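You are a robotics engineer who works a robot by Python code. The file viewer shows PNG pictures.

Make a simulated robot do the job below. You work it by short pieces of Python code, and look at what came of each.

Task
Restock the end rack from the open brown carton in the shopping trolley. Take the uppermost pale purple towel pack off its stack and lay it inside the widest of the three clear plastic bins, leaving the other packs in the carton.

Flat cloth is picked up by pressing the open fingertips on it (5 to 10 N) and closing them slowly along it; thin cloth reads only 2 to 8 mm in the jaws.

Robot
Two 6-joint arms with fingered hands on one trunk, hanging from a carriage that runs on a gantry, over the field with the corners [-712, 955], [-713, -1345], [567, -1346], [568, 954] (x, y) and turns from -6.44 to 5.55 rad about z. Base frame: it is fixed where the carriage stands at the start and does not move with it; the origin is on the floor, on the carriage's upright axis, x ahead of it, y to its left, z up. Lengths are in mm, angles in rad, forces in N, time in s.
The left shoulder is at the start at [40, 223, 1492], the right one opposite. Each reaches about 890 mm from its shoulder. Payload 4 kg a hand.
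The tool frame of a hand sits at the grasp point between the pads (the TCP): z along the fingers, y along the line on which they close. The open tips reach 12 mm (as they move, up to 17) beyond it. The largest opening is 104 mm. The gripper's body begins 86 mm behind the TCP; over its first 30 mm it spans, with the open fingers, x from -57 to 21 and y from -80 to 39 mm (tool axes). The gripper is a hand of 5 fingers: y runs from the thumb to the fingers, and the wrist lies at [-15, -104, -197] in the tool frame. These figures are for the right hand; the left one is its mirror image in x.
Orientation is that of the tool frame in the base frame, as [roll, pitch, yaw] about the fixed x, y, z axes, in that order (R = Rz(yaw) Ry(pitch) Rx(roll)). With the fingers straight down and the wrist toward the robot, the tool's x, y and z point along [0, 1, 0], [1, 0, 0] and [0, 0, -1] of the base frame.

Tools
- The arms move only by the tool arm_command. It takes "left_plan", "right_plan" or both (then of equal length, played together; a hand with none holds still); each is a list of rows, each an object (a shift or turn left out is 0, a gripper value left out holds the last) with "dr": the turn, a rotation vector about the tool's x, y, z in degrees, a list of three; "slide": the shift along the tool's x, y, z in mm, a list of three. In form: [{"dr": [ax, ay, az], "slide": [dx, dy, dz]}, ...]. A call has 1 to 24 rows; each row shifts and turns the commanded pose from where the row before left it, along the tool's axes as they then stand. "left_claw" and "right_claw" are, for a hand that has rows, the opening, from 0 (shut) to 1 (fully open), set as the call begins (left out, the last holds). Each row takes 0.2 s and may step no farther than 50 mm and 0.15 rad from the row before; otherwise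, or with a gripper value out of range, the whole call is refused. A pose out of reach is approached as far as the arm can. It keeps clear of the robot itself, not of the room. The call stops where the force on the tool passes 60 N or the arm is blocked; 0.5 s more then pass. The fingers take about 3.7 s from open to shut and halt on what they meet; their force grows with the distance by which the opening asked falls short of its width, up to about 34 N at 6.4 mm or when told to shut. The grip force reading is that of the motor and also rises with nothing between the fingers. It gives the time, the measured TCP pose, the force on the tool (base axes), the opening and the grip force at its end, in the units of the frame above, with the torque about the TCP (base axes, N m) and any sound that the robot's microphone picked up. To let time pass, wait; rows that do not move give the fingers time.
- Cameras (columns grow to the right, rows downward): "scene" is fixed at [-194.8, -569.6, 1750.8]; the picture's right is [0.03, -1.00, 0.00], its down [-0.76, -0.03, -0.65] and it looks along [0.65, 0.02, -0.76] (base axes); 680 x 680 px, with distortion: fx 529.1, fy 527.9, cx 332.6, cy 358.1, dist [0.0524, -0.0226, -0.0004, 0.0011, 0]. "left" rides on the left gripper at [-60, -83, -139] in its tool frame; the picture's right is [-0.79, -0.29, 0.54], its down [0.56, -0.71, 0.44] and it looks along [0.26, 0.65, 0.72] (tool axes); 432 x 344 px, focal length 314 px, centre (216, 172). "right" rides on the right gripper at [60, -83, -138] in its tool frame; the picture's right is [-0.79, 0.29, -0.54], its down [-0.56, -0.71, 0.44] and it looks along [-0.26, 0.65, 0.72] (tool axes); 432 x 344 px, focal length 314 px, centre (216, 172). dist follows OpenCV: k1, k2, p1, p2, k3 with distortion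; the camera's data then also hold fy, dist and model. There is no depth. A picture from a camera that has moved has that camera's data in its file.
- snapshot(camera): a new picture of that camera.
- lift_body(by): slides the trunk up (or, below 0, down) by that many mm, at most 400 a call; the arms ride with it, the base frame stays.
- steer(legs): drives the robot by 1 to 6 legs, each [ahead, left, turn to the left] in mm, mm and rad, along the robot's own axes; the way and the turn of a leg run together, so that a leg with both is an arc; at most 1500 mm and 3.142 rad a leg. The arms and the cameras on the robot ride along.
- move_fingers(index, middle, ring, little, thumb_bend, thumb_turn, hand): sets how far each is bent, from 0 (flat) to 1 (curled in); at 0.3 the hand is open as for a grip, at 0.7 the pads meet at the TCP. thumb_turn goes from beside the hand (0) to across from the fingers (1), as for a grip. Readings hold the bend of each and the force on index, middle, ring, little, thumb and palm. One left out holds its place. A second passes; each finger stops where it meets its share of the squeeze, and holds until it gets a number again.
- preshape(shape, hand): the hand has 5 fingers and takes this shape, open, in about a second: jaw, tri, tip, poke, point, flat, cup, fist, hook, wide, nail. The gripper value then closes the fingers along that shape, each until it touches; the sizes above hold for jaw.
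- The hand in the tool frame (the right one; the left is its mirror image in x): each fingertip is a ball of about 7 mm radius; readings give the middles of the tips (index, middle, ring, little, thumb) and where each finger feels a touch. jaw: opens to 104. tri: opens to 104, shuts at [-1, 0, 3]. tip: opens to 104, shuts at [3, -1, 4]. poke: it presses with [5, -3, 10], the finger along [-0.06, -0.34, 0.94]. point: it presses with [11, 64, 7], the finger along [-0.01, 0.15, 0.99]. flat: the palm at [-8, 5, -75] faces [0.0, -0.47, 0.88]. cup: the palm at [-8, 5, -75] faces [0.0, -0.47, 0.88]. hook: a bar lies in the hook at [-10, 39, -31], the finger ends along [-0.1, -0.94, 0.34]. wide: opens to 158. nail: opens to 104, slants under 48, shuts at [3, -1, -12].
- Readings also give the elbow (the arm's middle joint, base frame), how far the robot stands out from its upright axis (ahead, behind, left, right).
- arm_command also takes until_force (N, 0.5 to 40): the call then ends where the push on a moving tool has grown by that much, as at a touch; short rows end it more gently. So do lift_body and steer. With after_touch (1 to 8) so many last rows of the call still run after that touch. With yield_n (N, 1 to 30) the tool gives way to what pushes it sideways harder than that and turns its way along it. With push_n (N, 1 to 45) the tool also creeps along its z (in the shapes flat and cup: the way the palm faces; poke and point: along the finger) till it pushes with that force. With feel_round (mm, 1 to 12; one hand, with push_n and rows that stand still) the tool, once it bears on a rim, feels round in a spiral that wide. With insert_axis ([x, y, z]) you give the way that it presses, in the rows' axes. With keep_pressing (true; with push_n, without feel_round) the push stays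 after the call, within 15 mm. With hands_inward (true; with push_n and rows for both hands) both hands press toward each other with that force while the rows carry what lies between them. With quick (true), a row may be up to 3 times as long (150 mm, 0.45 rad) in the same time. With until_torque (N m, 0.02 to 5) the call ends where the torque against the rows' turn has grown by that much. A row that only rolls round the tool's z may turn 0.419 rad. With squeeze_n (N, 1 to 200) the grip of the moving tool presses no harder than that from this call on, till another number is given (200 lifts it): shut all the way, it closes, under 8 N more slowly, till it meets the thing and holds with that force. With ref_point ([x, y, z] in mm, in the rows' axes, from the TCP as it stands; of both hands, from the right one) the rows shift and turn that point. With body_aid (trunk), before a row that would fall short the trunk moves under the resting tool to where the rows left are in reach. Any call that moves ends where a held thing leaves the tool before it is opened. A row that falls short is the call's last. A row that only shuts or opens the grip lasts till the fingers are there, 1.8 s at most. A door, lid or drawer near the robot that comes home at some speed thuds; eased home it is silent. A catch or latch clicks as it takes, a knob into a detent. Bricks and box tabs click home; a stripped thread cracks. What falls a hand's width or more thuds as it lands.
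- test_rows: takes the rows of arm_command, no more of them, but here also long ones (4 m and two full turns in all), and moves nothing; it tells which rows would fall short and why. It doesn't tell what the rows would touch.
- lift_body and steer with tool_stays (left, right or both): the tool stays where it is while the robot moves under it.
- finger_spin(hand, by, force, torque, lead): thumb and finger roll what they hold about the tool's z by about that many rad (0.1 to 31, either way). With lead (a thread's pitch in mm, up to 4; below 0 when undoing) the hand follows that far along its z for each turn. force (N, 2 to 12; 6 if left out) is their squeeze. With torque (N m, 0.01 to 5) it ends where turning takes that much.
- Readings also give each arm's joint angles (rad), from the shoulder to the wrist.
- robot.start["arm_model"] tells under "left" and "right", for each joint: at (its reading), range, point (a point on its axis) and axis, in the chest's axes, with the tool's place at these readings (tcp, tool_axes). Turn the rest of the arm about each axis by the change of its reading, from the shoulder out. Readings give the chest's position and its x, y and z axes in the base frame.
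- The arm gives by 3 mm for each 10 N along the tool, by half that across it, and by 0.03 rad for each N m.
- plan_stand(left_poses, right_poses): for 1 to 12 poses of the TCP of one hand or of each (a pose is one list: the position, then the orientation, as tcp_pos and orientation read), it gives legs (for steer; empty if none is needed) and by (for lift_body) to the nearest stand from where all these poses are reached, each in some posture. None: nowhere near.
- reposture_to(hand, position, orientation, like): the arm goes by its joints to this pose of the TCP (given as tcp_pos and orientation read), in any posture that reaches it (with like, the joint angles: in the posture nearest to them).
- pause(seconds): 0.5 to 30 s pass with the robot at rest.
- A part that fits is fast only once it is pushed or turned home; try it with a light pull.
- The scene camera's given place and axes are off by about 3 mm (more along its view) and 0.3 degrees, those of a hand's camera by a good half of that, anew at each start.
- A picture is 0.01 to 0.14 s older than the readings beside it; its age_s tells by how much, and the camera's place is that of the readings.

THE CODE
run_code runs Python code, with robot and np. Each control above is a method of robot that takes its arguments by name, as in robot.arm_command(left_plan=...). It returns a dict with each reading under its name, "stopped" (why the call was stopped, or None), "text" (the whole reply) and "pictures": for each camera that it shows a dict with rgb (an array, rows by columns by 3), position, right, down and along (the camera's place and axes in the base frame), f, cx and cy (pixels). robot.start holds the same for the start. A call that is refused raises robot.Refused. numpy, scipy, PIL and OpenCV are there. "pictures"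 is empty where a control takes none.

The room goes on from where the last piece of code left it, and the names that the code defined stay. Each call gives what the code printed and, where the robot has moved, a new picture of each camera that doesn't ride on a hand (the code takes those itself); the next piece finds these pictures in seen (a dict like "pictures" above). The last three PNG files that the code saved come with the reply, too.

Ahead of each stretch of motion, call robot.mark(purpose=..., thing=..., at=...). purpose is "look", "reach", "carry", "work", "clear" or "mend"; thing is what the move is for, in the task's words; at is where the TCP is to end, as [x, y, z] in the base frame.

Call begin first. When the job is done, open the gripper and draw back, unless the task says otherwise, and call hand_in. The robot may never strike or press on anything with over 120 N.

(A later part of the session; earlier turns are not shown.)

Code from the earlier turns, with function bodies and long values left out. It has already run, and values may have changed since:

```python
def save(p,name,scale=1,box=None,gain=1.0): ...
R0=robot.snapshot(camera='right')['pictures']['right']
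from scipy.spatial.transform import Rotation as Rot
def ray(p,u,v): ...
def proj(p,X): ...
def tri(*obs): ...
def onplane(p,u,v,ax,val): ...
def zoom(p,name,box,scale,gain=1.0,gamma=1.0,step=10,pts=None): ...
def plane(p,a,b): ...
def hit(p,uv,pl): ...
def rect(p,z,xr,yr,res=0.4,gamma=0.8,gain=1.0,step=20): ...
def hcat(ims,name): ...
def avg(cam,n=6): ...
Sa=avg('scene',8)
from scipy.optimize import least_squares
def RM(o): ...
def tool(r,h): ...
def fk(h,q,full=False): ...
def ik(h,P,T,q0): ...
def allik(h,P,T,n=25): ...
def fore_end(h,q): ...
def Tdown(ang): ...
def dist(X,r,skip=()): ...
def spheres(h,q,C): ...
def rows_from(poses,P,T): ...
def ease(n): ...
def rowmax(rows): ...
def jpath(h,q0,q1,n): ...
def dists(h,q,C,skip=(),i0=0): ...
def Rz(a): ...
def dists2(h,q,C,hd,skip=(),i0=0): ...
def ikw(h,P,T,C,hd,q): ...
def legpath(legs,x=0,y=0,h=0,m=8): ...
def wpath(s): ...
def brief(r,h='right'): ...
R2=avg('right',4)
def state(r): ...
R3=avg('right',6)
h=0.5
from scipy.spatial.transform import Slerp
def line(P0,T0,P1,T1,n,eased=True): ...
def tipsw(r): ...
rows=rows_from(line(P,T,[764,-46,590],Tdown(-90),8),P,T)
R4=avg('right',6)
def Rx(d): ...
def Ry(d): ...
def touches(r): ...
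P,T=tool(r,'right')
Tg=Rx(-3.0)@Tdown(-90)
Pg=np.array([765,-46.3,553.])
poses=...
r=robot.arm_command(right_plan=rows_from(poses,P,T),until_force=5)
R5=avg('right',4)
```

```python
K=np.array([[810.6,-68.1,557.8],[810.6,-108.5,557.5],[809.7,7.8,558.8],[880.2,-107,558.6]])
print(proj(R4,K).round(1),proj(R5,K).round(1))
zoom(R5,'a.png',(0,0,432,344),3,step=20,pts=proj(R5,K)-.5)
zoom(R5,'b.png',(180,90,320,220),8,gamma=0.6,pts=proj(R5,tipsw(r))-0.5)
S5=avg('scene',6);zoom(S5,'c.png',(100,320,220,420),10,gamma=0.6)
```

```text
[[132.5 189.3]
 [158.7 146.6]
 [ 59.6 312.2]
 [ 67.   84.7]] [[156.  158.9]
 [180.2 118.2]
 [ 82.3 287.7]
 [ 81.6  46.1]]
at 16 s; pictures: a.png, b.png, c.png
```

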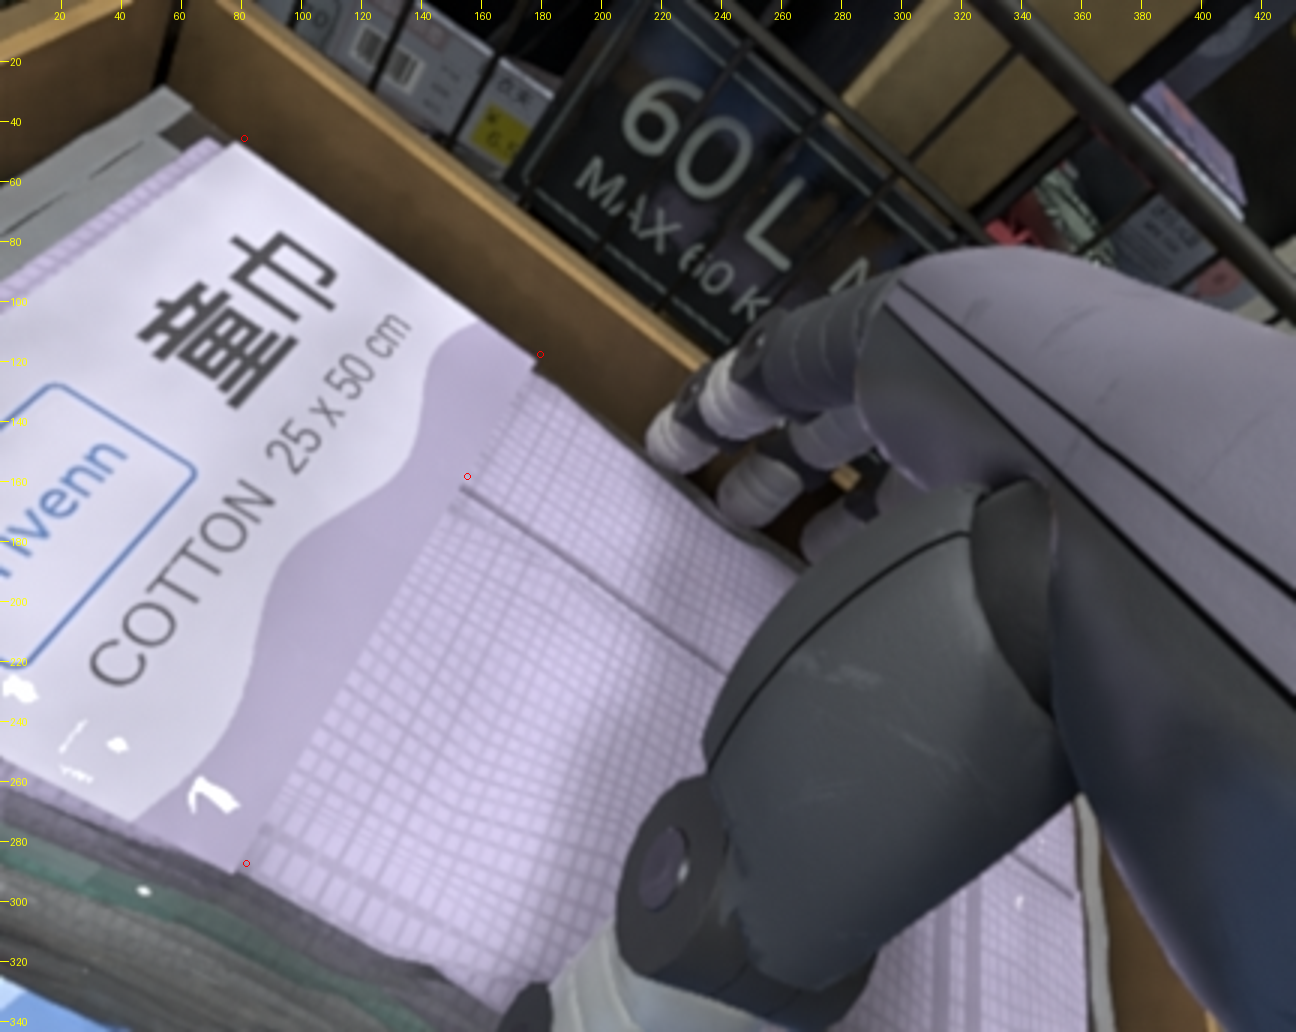

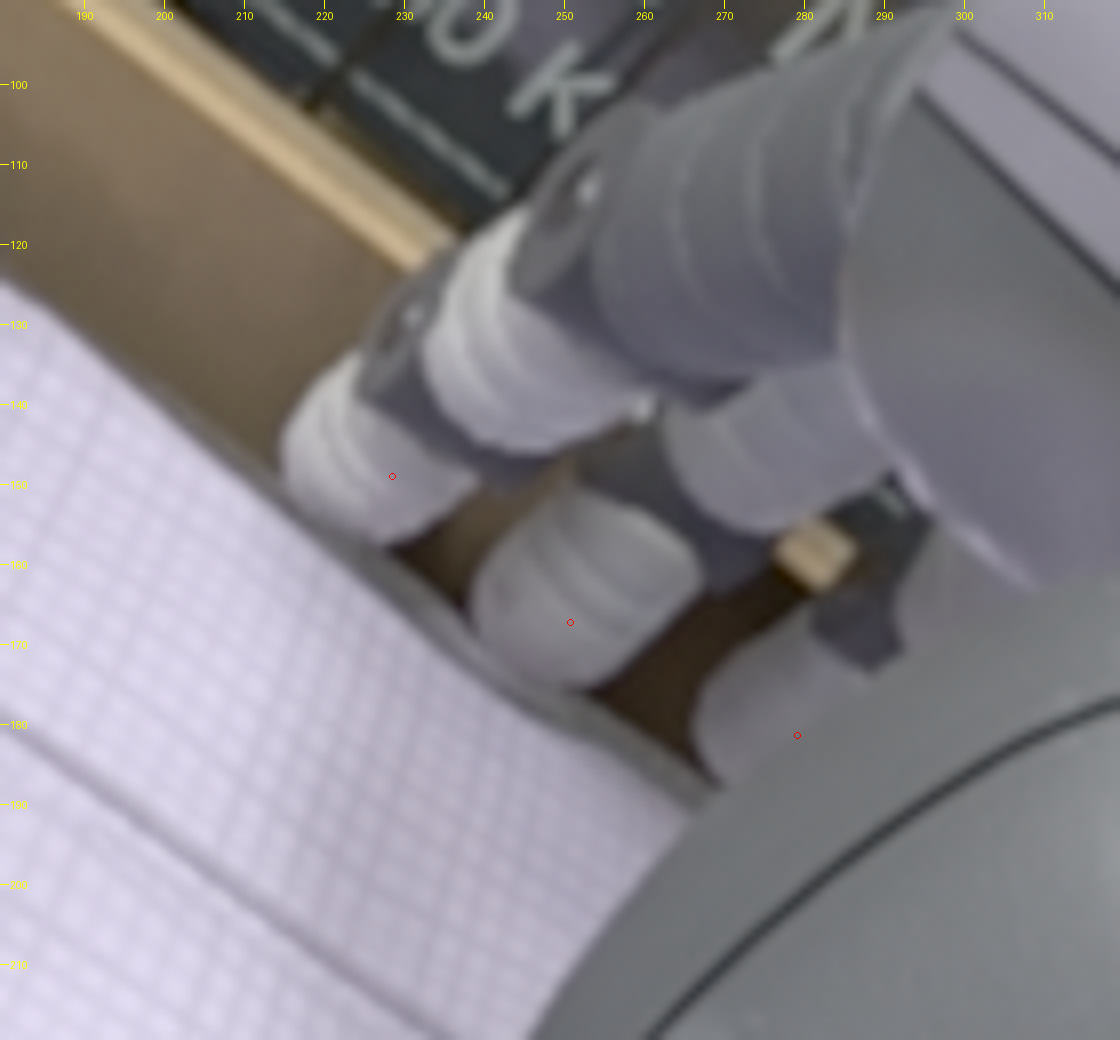

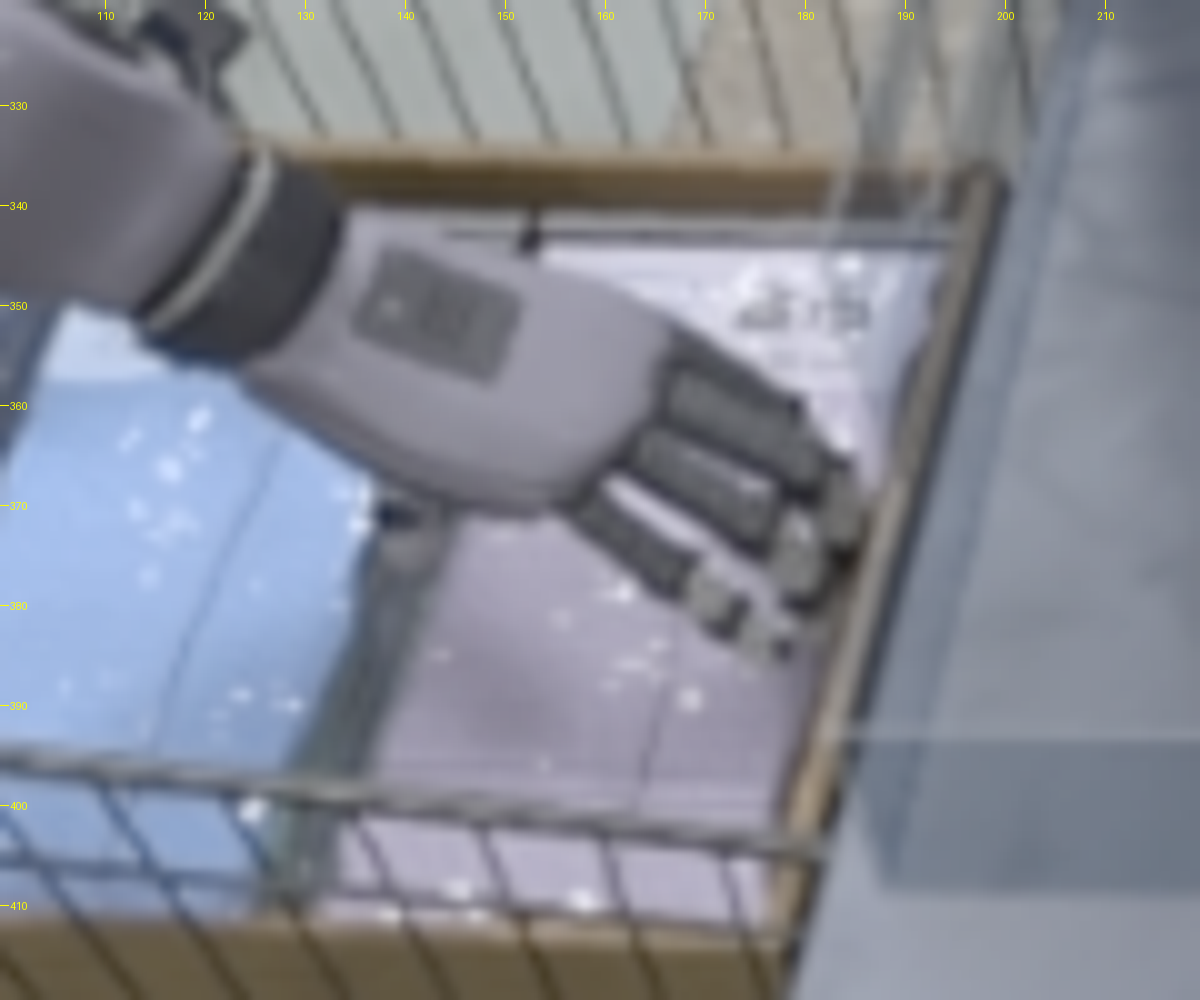

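```python
def wrows(r,d,n,rot=None,pivot=None):
    P,T=tool(r,'right');d=np.array(d,float)
    R=np.eye(3) if rot is None else rot
    pv=P if pivot is None else np.array(pivot,float)
    return rows_from(line(P,T,pv+R@(P-pv)+d,R@T,n,False),P,T)
Z0={'slide':[0,0,0]}
robot.mark(purpose='reach',thing='uppermost pale purple towel pack',at=[762,-42,554])
r=robot.arm_command(right_plan=wrows(r,[0,4,0],4)+[Z0],push_n=4)
print(r['text'].split('time:')[0]);brief(r);touches(r)
R6=avg('right',4);zoom(R6,'a.png',(0,0,432,344),3,step=20,pts=proj(R6,K)-.5)
```

```text
t 17.8 stopped None
  tcp_pos [762.5, -41.6, 553.9]
  orientation [3.085, 0.0, 0.001]
  force [-0.4, -0.6, 0.2]
  ft_torque [-0.03, -0.02, -0.01]
  grip_width 114.2
  gripper_force 0.1
  bend [0.28, 0.28, 0.27, 0.26, 0.2, 0.97]
  finger forces [0.1, 0.0, 0.0, 0.0, 0.0, 0.0]
  fingertips [[12.1, 63.2, 1.0], [-10.1, 62.7, 0.5], [-32.0, 63.8, -3.2], [-55.8, 59.2, -20.7], [0.6, -63.5, -0.7]]
  joint angles [-0.017, 0.021, 0.0, 0.785, -0.73, -1.129, 2.307]
  base [394.5, 257.5, 0.296] chest [391.4, 258.8, 1302.0]
   idx [ 774.7 -104.7  556.5] 0.1 
   mid [ 752.5 -104.2  556.9] 0.0 
   ring [ 730.6 -105.1  560.7] 0.0 
   lit [706.8 -99.6 577.9] 0.0 
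   thumb [763.   21.8 551. ] 0.0
at 18 s; pictures: scene, a.png
```

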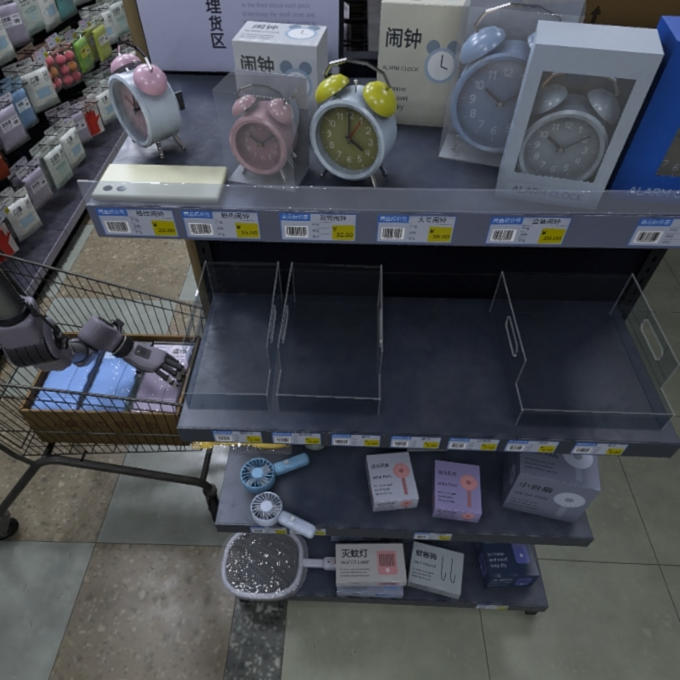

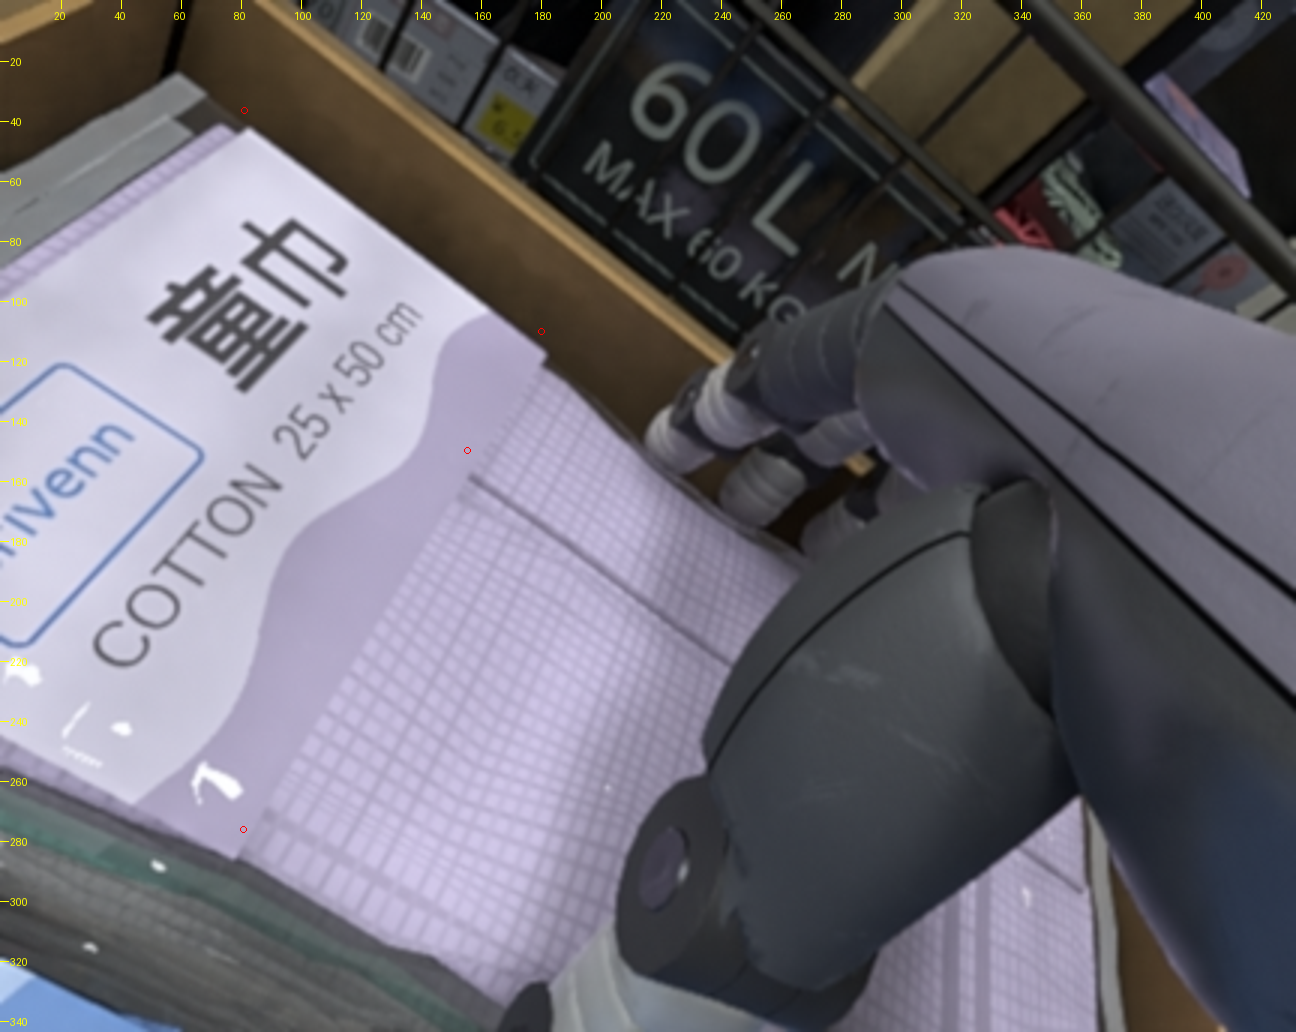

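```python
print(r['text'])
def fitpose(p,uv,K):
    c=K.mean(0)
    def f(x): return (proj(p,(K-c)@Rot.from_rotvec(x[3:]).as_matrix().T+c+x[:3])-np.array(uv)).ravel()
    s=least_squares(f,np.zeros(6));return s.x[:3].round(1),np.degrees(s.x[3:]).round(1),np.abs(s.fun).max().round(1)
print(fitpose(R4,[(133,190.7),(158.5,147),(60,312),(66,85)],K))
print(fitpose(R5,[(153.7,162.5),(178.5,120.2),(78.3,291.3),(78.3,47.3)],K))
print(fitpose(R6,[(156.7,158.7),(182.2,118.2),(78.3,286.7),(83,42.3)],K))
hcat([rect(p,556,(690,910),(-150,50),res=0.35,gamma=1.0) for p in (R4,R5,R6)],'a.png')
zoom(R6,'b.png',(180,90,320,220),8,gamma=0.6,pts=proj(R6,tipsw(r))-0.5)
```

```text
time: 17.8
left_tcp_pos: [365.0, 454.2, 441.4]
left_orientation: [-2.553, 0.016, 1.88]
left_force: [1.3, 0.2, -0.2]
left_ft_torque: [-0.01, -0.01, -0.01]
left_grip_width: 103.7
left_gripper_force: 0.2
left_shape: jaw
left_bend: [0.3, 0.3, 0.3, 0.3, 0.3, 0.98]
left_finger forces: [0.0, 0.0, 0.0, 0.0, 0.1, 0.1]
left_fingertips: [[-11.5, 57.8, 3.5], [9.9, 58.5, 3.5], [30.9, 60.1, 0.3], [55.1, 55.3, -17.5], [-0.3, -59.0, 2.4]]
left_joint angles: [-0.283, 0.079, 0.0, 0.572, -2.773, 0.248, 2.826]
left_elbow: [292.8, 490.4, 962.5]
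right_tcp_pos: [762.5, -41.6, 553.9]
right_orientation: [3.085, 0.0, 0.001]
right_force: [-0.4, -0.6, 0.2]
right_ft_torque: [-0.03, -0.02, -0.01]
right_grip_width: 114.2
right_gripper_force: 0.1
right_shape: wide
right_bend: [0.28, 0.28, 0.27, 0.26, 0.2, 0.97]
right_finger forces: [0.1, 0.0, 0.0, 0.0, 0.0, 0.0]
right_fingertips: [[12.1, 63.2, 1.0], [-10.1, 62.7, 0.5], [-32.0, 63.8, -3.2], [-55.8, 59.2, -20.7], [0.6, -63.5, -0.7]]
right_joint angles: [-0.017, 0.021, 0.0, 0.785, -0.73, -1.129, 2.307]
right_elbow: [520.7, 56.0, 956.6]
right joints allow a turn about the tool's z of: [1.047, -3.316]
trunk travel left (down, up): [-475.0, 325.0]
robot x, y, heading: [394.5, 257.5, 0.296]
stands out: [378.0, 94.0, 319.0, 471.0]
chest position: [391.4, 258.8, 1302.0]
chest axes: [[0.9571, 0.2898, 0.0], [-0.2898, 0.9571, 0.0], [0.0, 0.0, 1.0]]
(array([-0.1, -0. , -0.7]), array([-0.1, -0.2,  0.2]), np.float64(0.9))
(array([ 0.4,  1.7, -0.8]), array([ 0.2, -0.4,  0. ]), np.float64(1.1))
(array([-2.4,  4. ,  0.3]), array([ 1.5, -0.8, -1.1]), np.float64(0.9))
at 18 s; pictures: a.png, b.png
```

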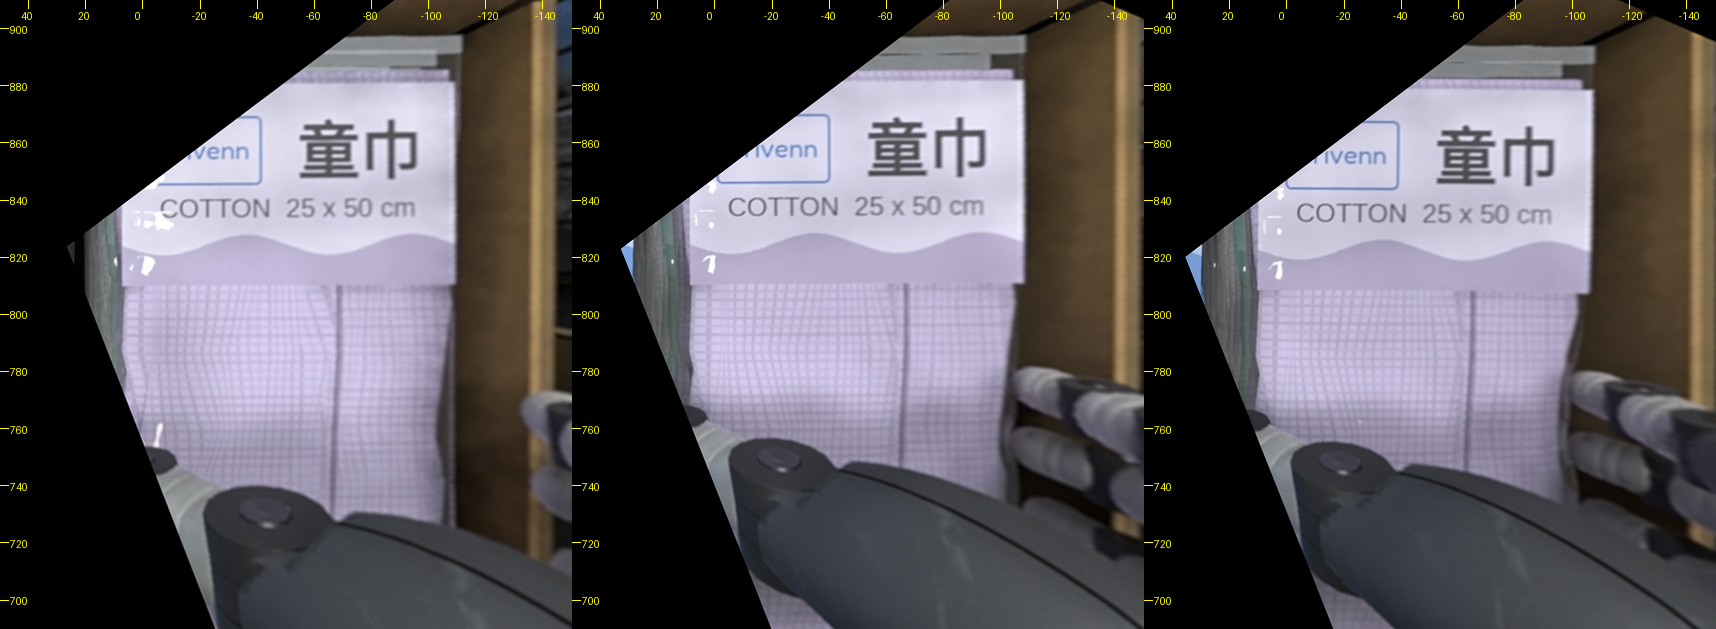

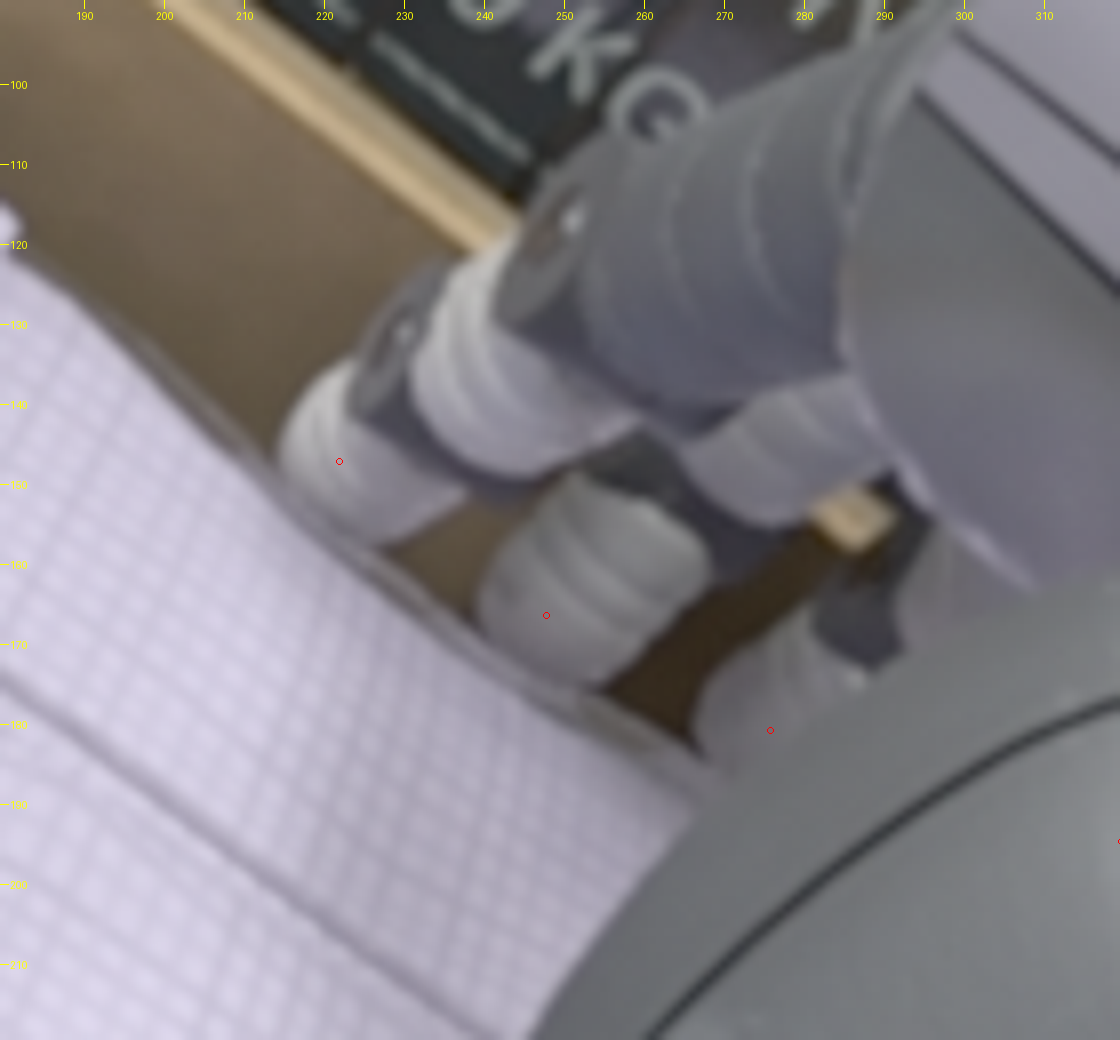

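```python
robot.mark(purpose='reach',thing='uppermost pale purple towel pack',at=[762,-43,559])
r=robot.arm_command(right_plan=wrows(r,[0,-1.5,5],4,Rx(2.3))+[Z0],right_claw=85/158,squeeze_n=15)
brief(r);touches(r)
R7=avg('right',4);zoom(R7,'a.png',(0,0,432,344),3,step=20,pts=proj(R7,K)-.5)
S7=avg('scene',6);zoom(S7,'c.png',(100,320,220,420),10,gamma=0.6)
```

```text
t 19.2 stopped None
  tcp_pos [761.6, -45.1, 558.3]
  orientation [3.124, 0.001, 0.003]
  force [0.0, 0.6, 0.3]
  ft_torque [-0.02, 0.01, -0.02]
  grip_width 80.0
  gripper_force 0.1
  bend [0.48, 0.42, 0.43, 0.43, 0.35, 1.0]
  finger forces [0.0, 0.0, 0.0, 0.1, 0.0, 0.1]
  fingertips [[9.2, 34.7, 5.1], [-9.9, 42.9, 4.2], [-30.3, 41.9, 0.3], [-51.7, 42.8, -12.3], [0.8, -31.6, 6.2]]
  joint angles [-0.051, 0.035, 0.0, 0.869, -0.667, -1.136, 2.25]
  base [394.5, 257.5, 0.296] chest [391.3, 258.8, 1302.0]
   idx [770.9 -79.9 553.8] 0.0 
   mid [751.8 -88.1 554.9] 0.0 
   ring [731.4 -87.1 558.8] 0.0 
   lit [710.  -87.8 571.4] 0.1 
   thumb [762.3 -13.6 551.5] 0.0
at 21 s; pictures: scene, a.png, c.png
```

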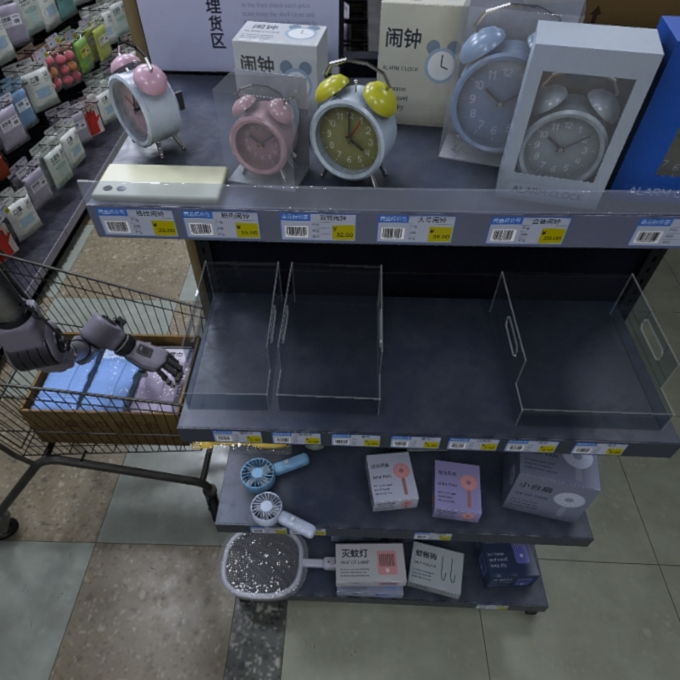

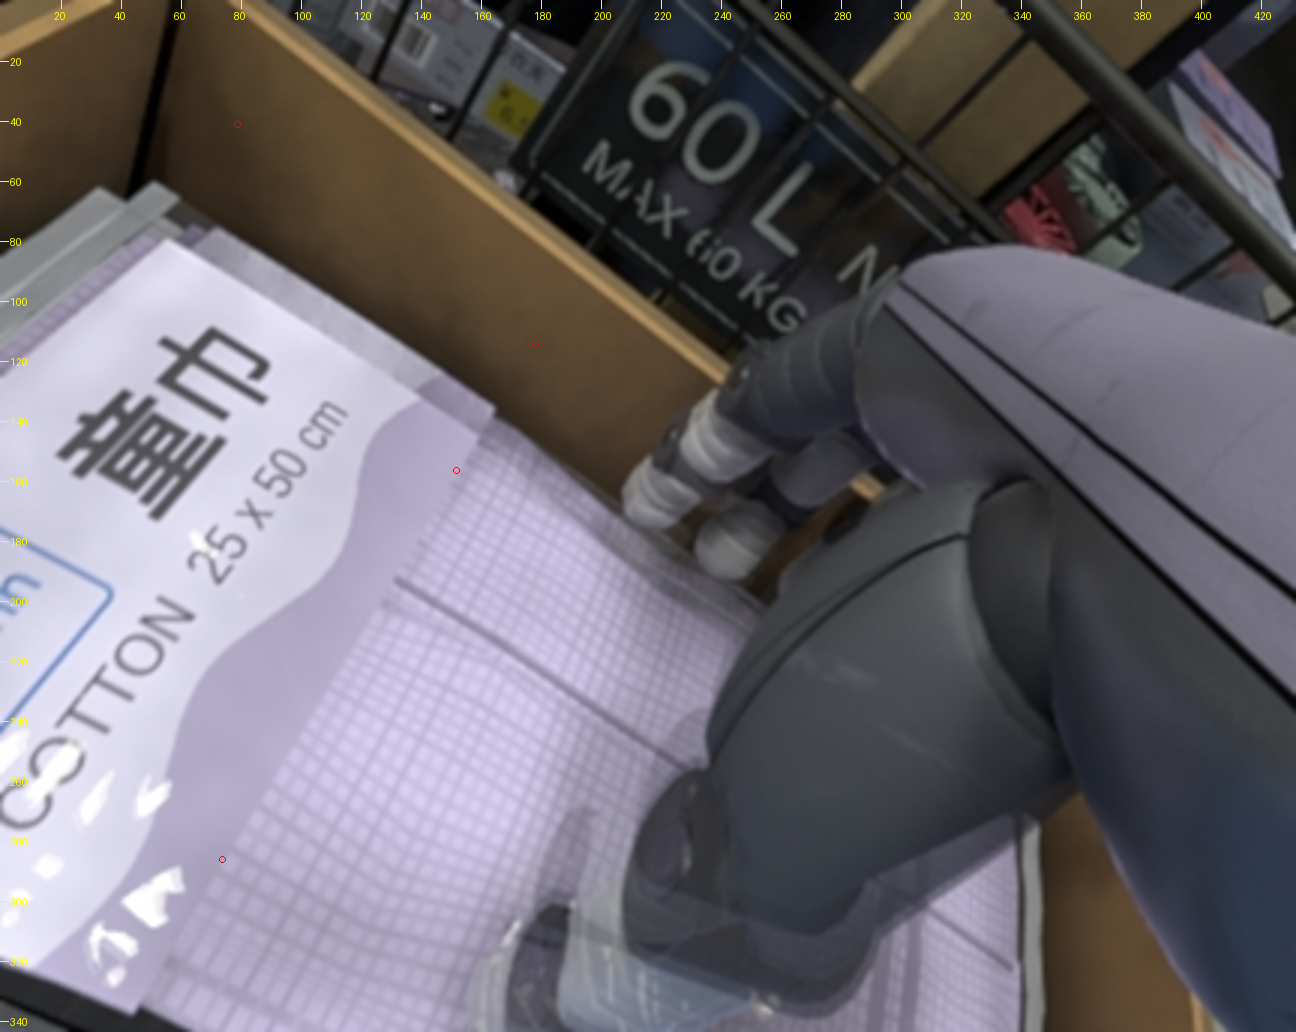

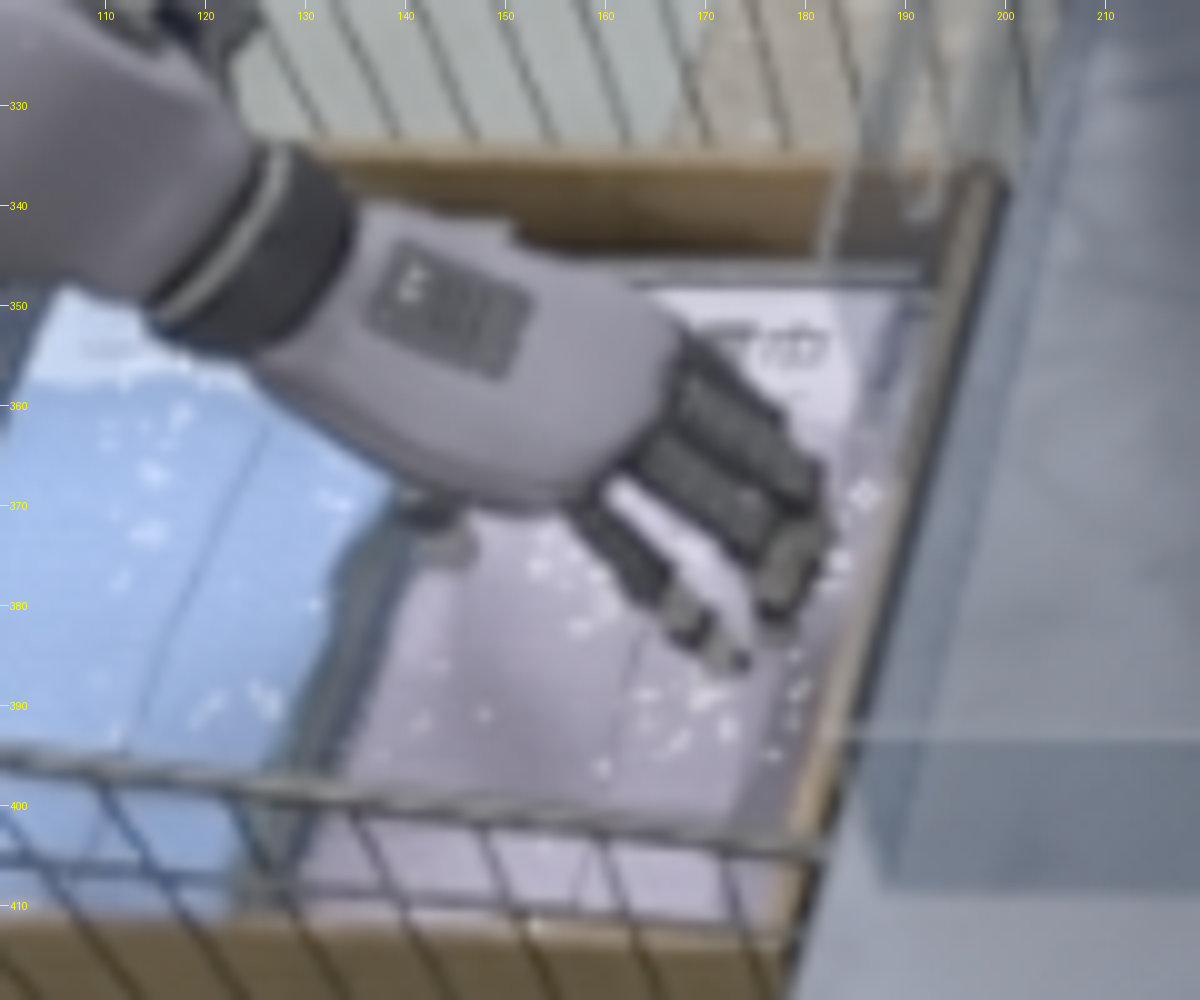

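```python
r=robot.snapshot(camera='right');print(r['text'][:200])
R7=avg('right',4);S7=avg('scene',6)
if 'right_tcp_pos' in r: brief(r);touches(r)
zoom(R7,'a.png',(0,0,432,344),3,step=20,gamma=0.8,pts=proj(R7,K)-.5)
zoom(S7,'b.png',(10,320,220,450),7,gamma=0.6)
zoom(S5,'c.png',(10,320,220,450),7,gamma=0.6)
```

```text
taken
at 21 s; pictures: a.png, b.png, c.png
```

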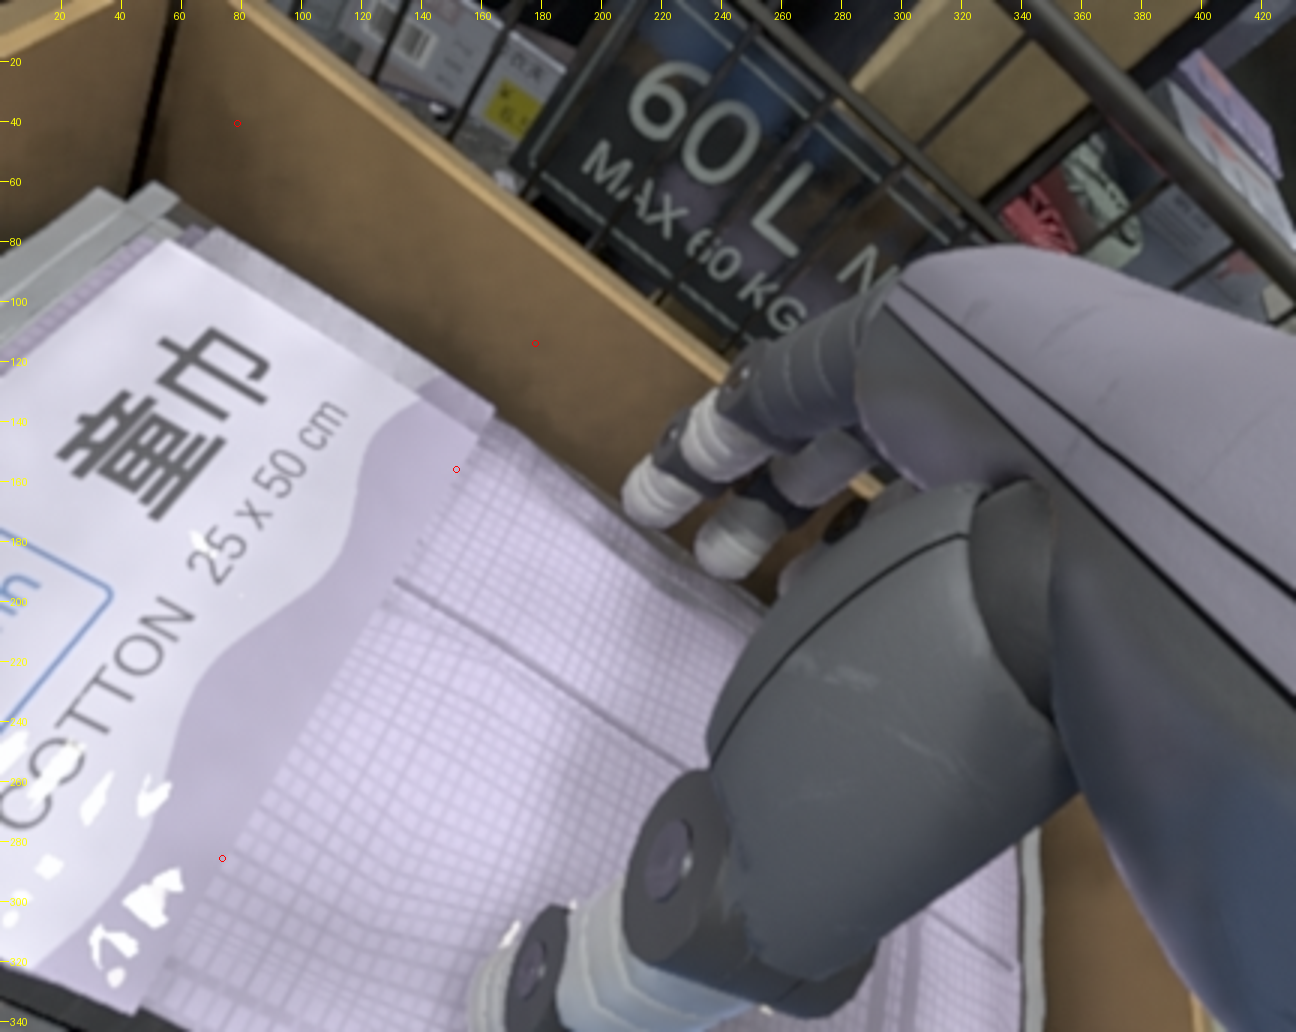

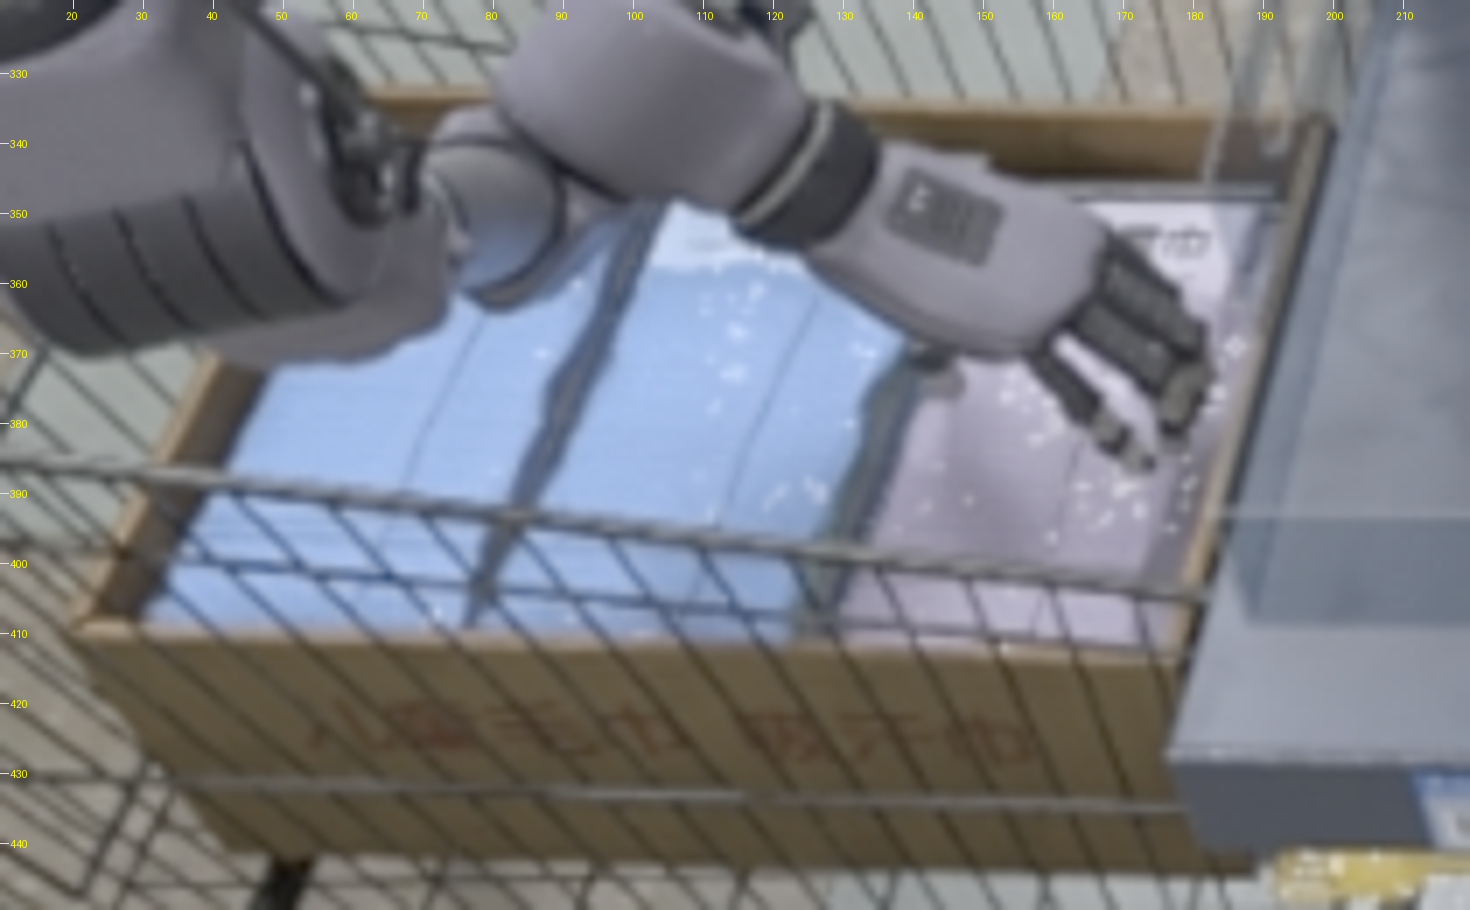

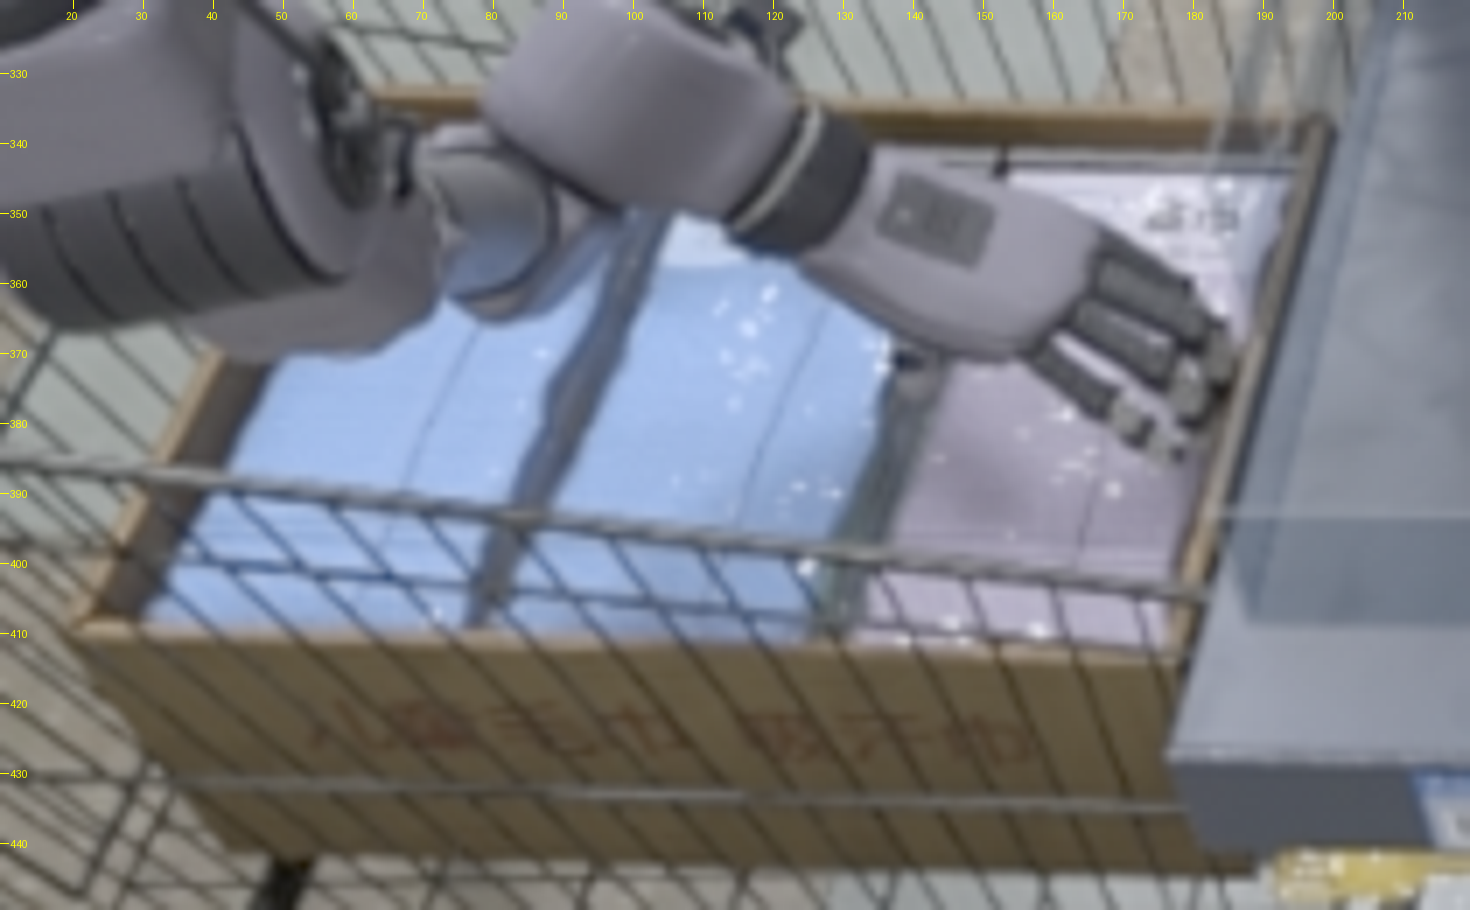

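```python
# extra card features from R4 on the card plane
F4=[(51.5,194),(12,169.5),(84,114),(98.5,125.5)]
Kx=np.array([onplane(R4,u,v,2,558) for u,v in F4[:1]])
K2=np.vstack([K[[0,2,3]],Kx])
x=fitpose(R7,[(132,193.5),(45,338.3),(55.7,79.7),(37.7,198)],K2);print(x)
for z in (530,535,540,545,550):
    print(z,'top',[onplane(R7,u,v,2,z)[:2] for u,v in [(132,193.5),(45,338.3),(55.7,79.7)]],'2nd',[onplane(R7,u,v,2,z)[:2] for u,v in [(72,76),(165,136)]],'scene',onplane(S7,180,354,2,z)-onplane(S5,184,350.7,2,558))
hcat([rect(R7,543,(620,910),(-150,60),res=0.35,gamma=1.0),rect(S7,543,(620,910),(-150,60),res=0.35,gamma=0.7),rect(Sa,557,(620,910),(-150,60),res=0.35,gamma=0.7)],'a.png')
zoom(R7,'b.png',(20,40,280,220),5,gamma=1.0)
```

```text
(array([ -2. ,  18. , -14.1]), array([2.4, 2.1, 0.2]), np.float64(0.8))
530 top [array([806.7, -58.5]), array([805.9,  23.6]), array([882.5, -97.5])] 2nd [array([ 878. , -107.8]), array([ 808.2, -112.3])] scene [ 10.6  20.6 -28. ]
535 top [array([807.2, -55.5]), array([806.4,  24.1]), array([880.7, -93.3])] 2nd [array([ 876.4, -103.3]), array([ 808.6, -107.6])] scene [  6.3  18.5 -23. ]
540 top [array([807.7, -52.5]), array([806.9,  24.7]), array([878.8, -89. ])] 2nd [array([874.7, -98.7]), array([ 809.1, -102.9])] scene [  2.   16.5 -18. ]
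545 top [array([808.2, -49.4]), array([807.4,  25.2]), array([877. , -84.8])] 2nd [array([873. , -94.2]), array([809.5, -98.3])] scene [ -2.3  14.4 -13. ]
550 top [array([808.6, -46.4]), array([807.9,  25.8]), array([875.2, -80.6])] 2nd [array([871.3, -89.7]), array([809.9, -93.6])] scene [-6.7 12.4 -8. ]
at 21 s; pictures: a.png, b.png
```

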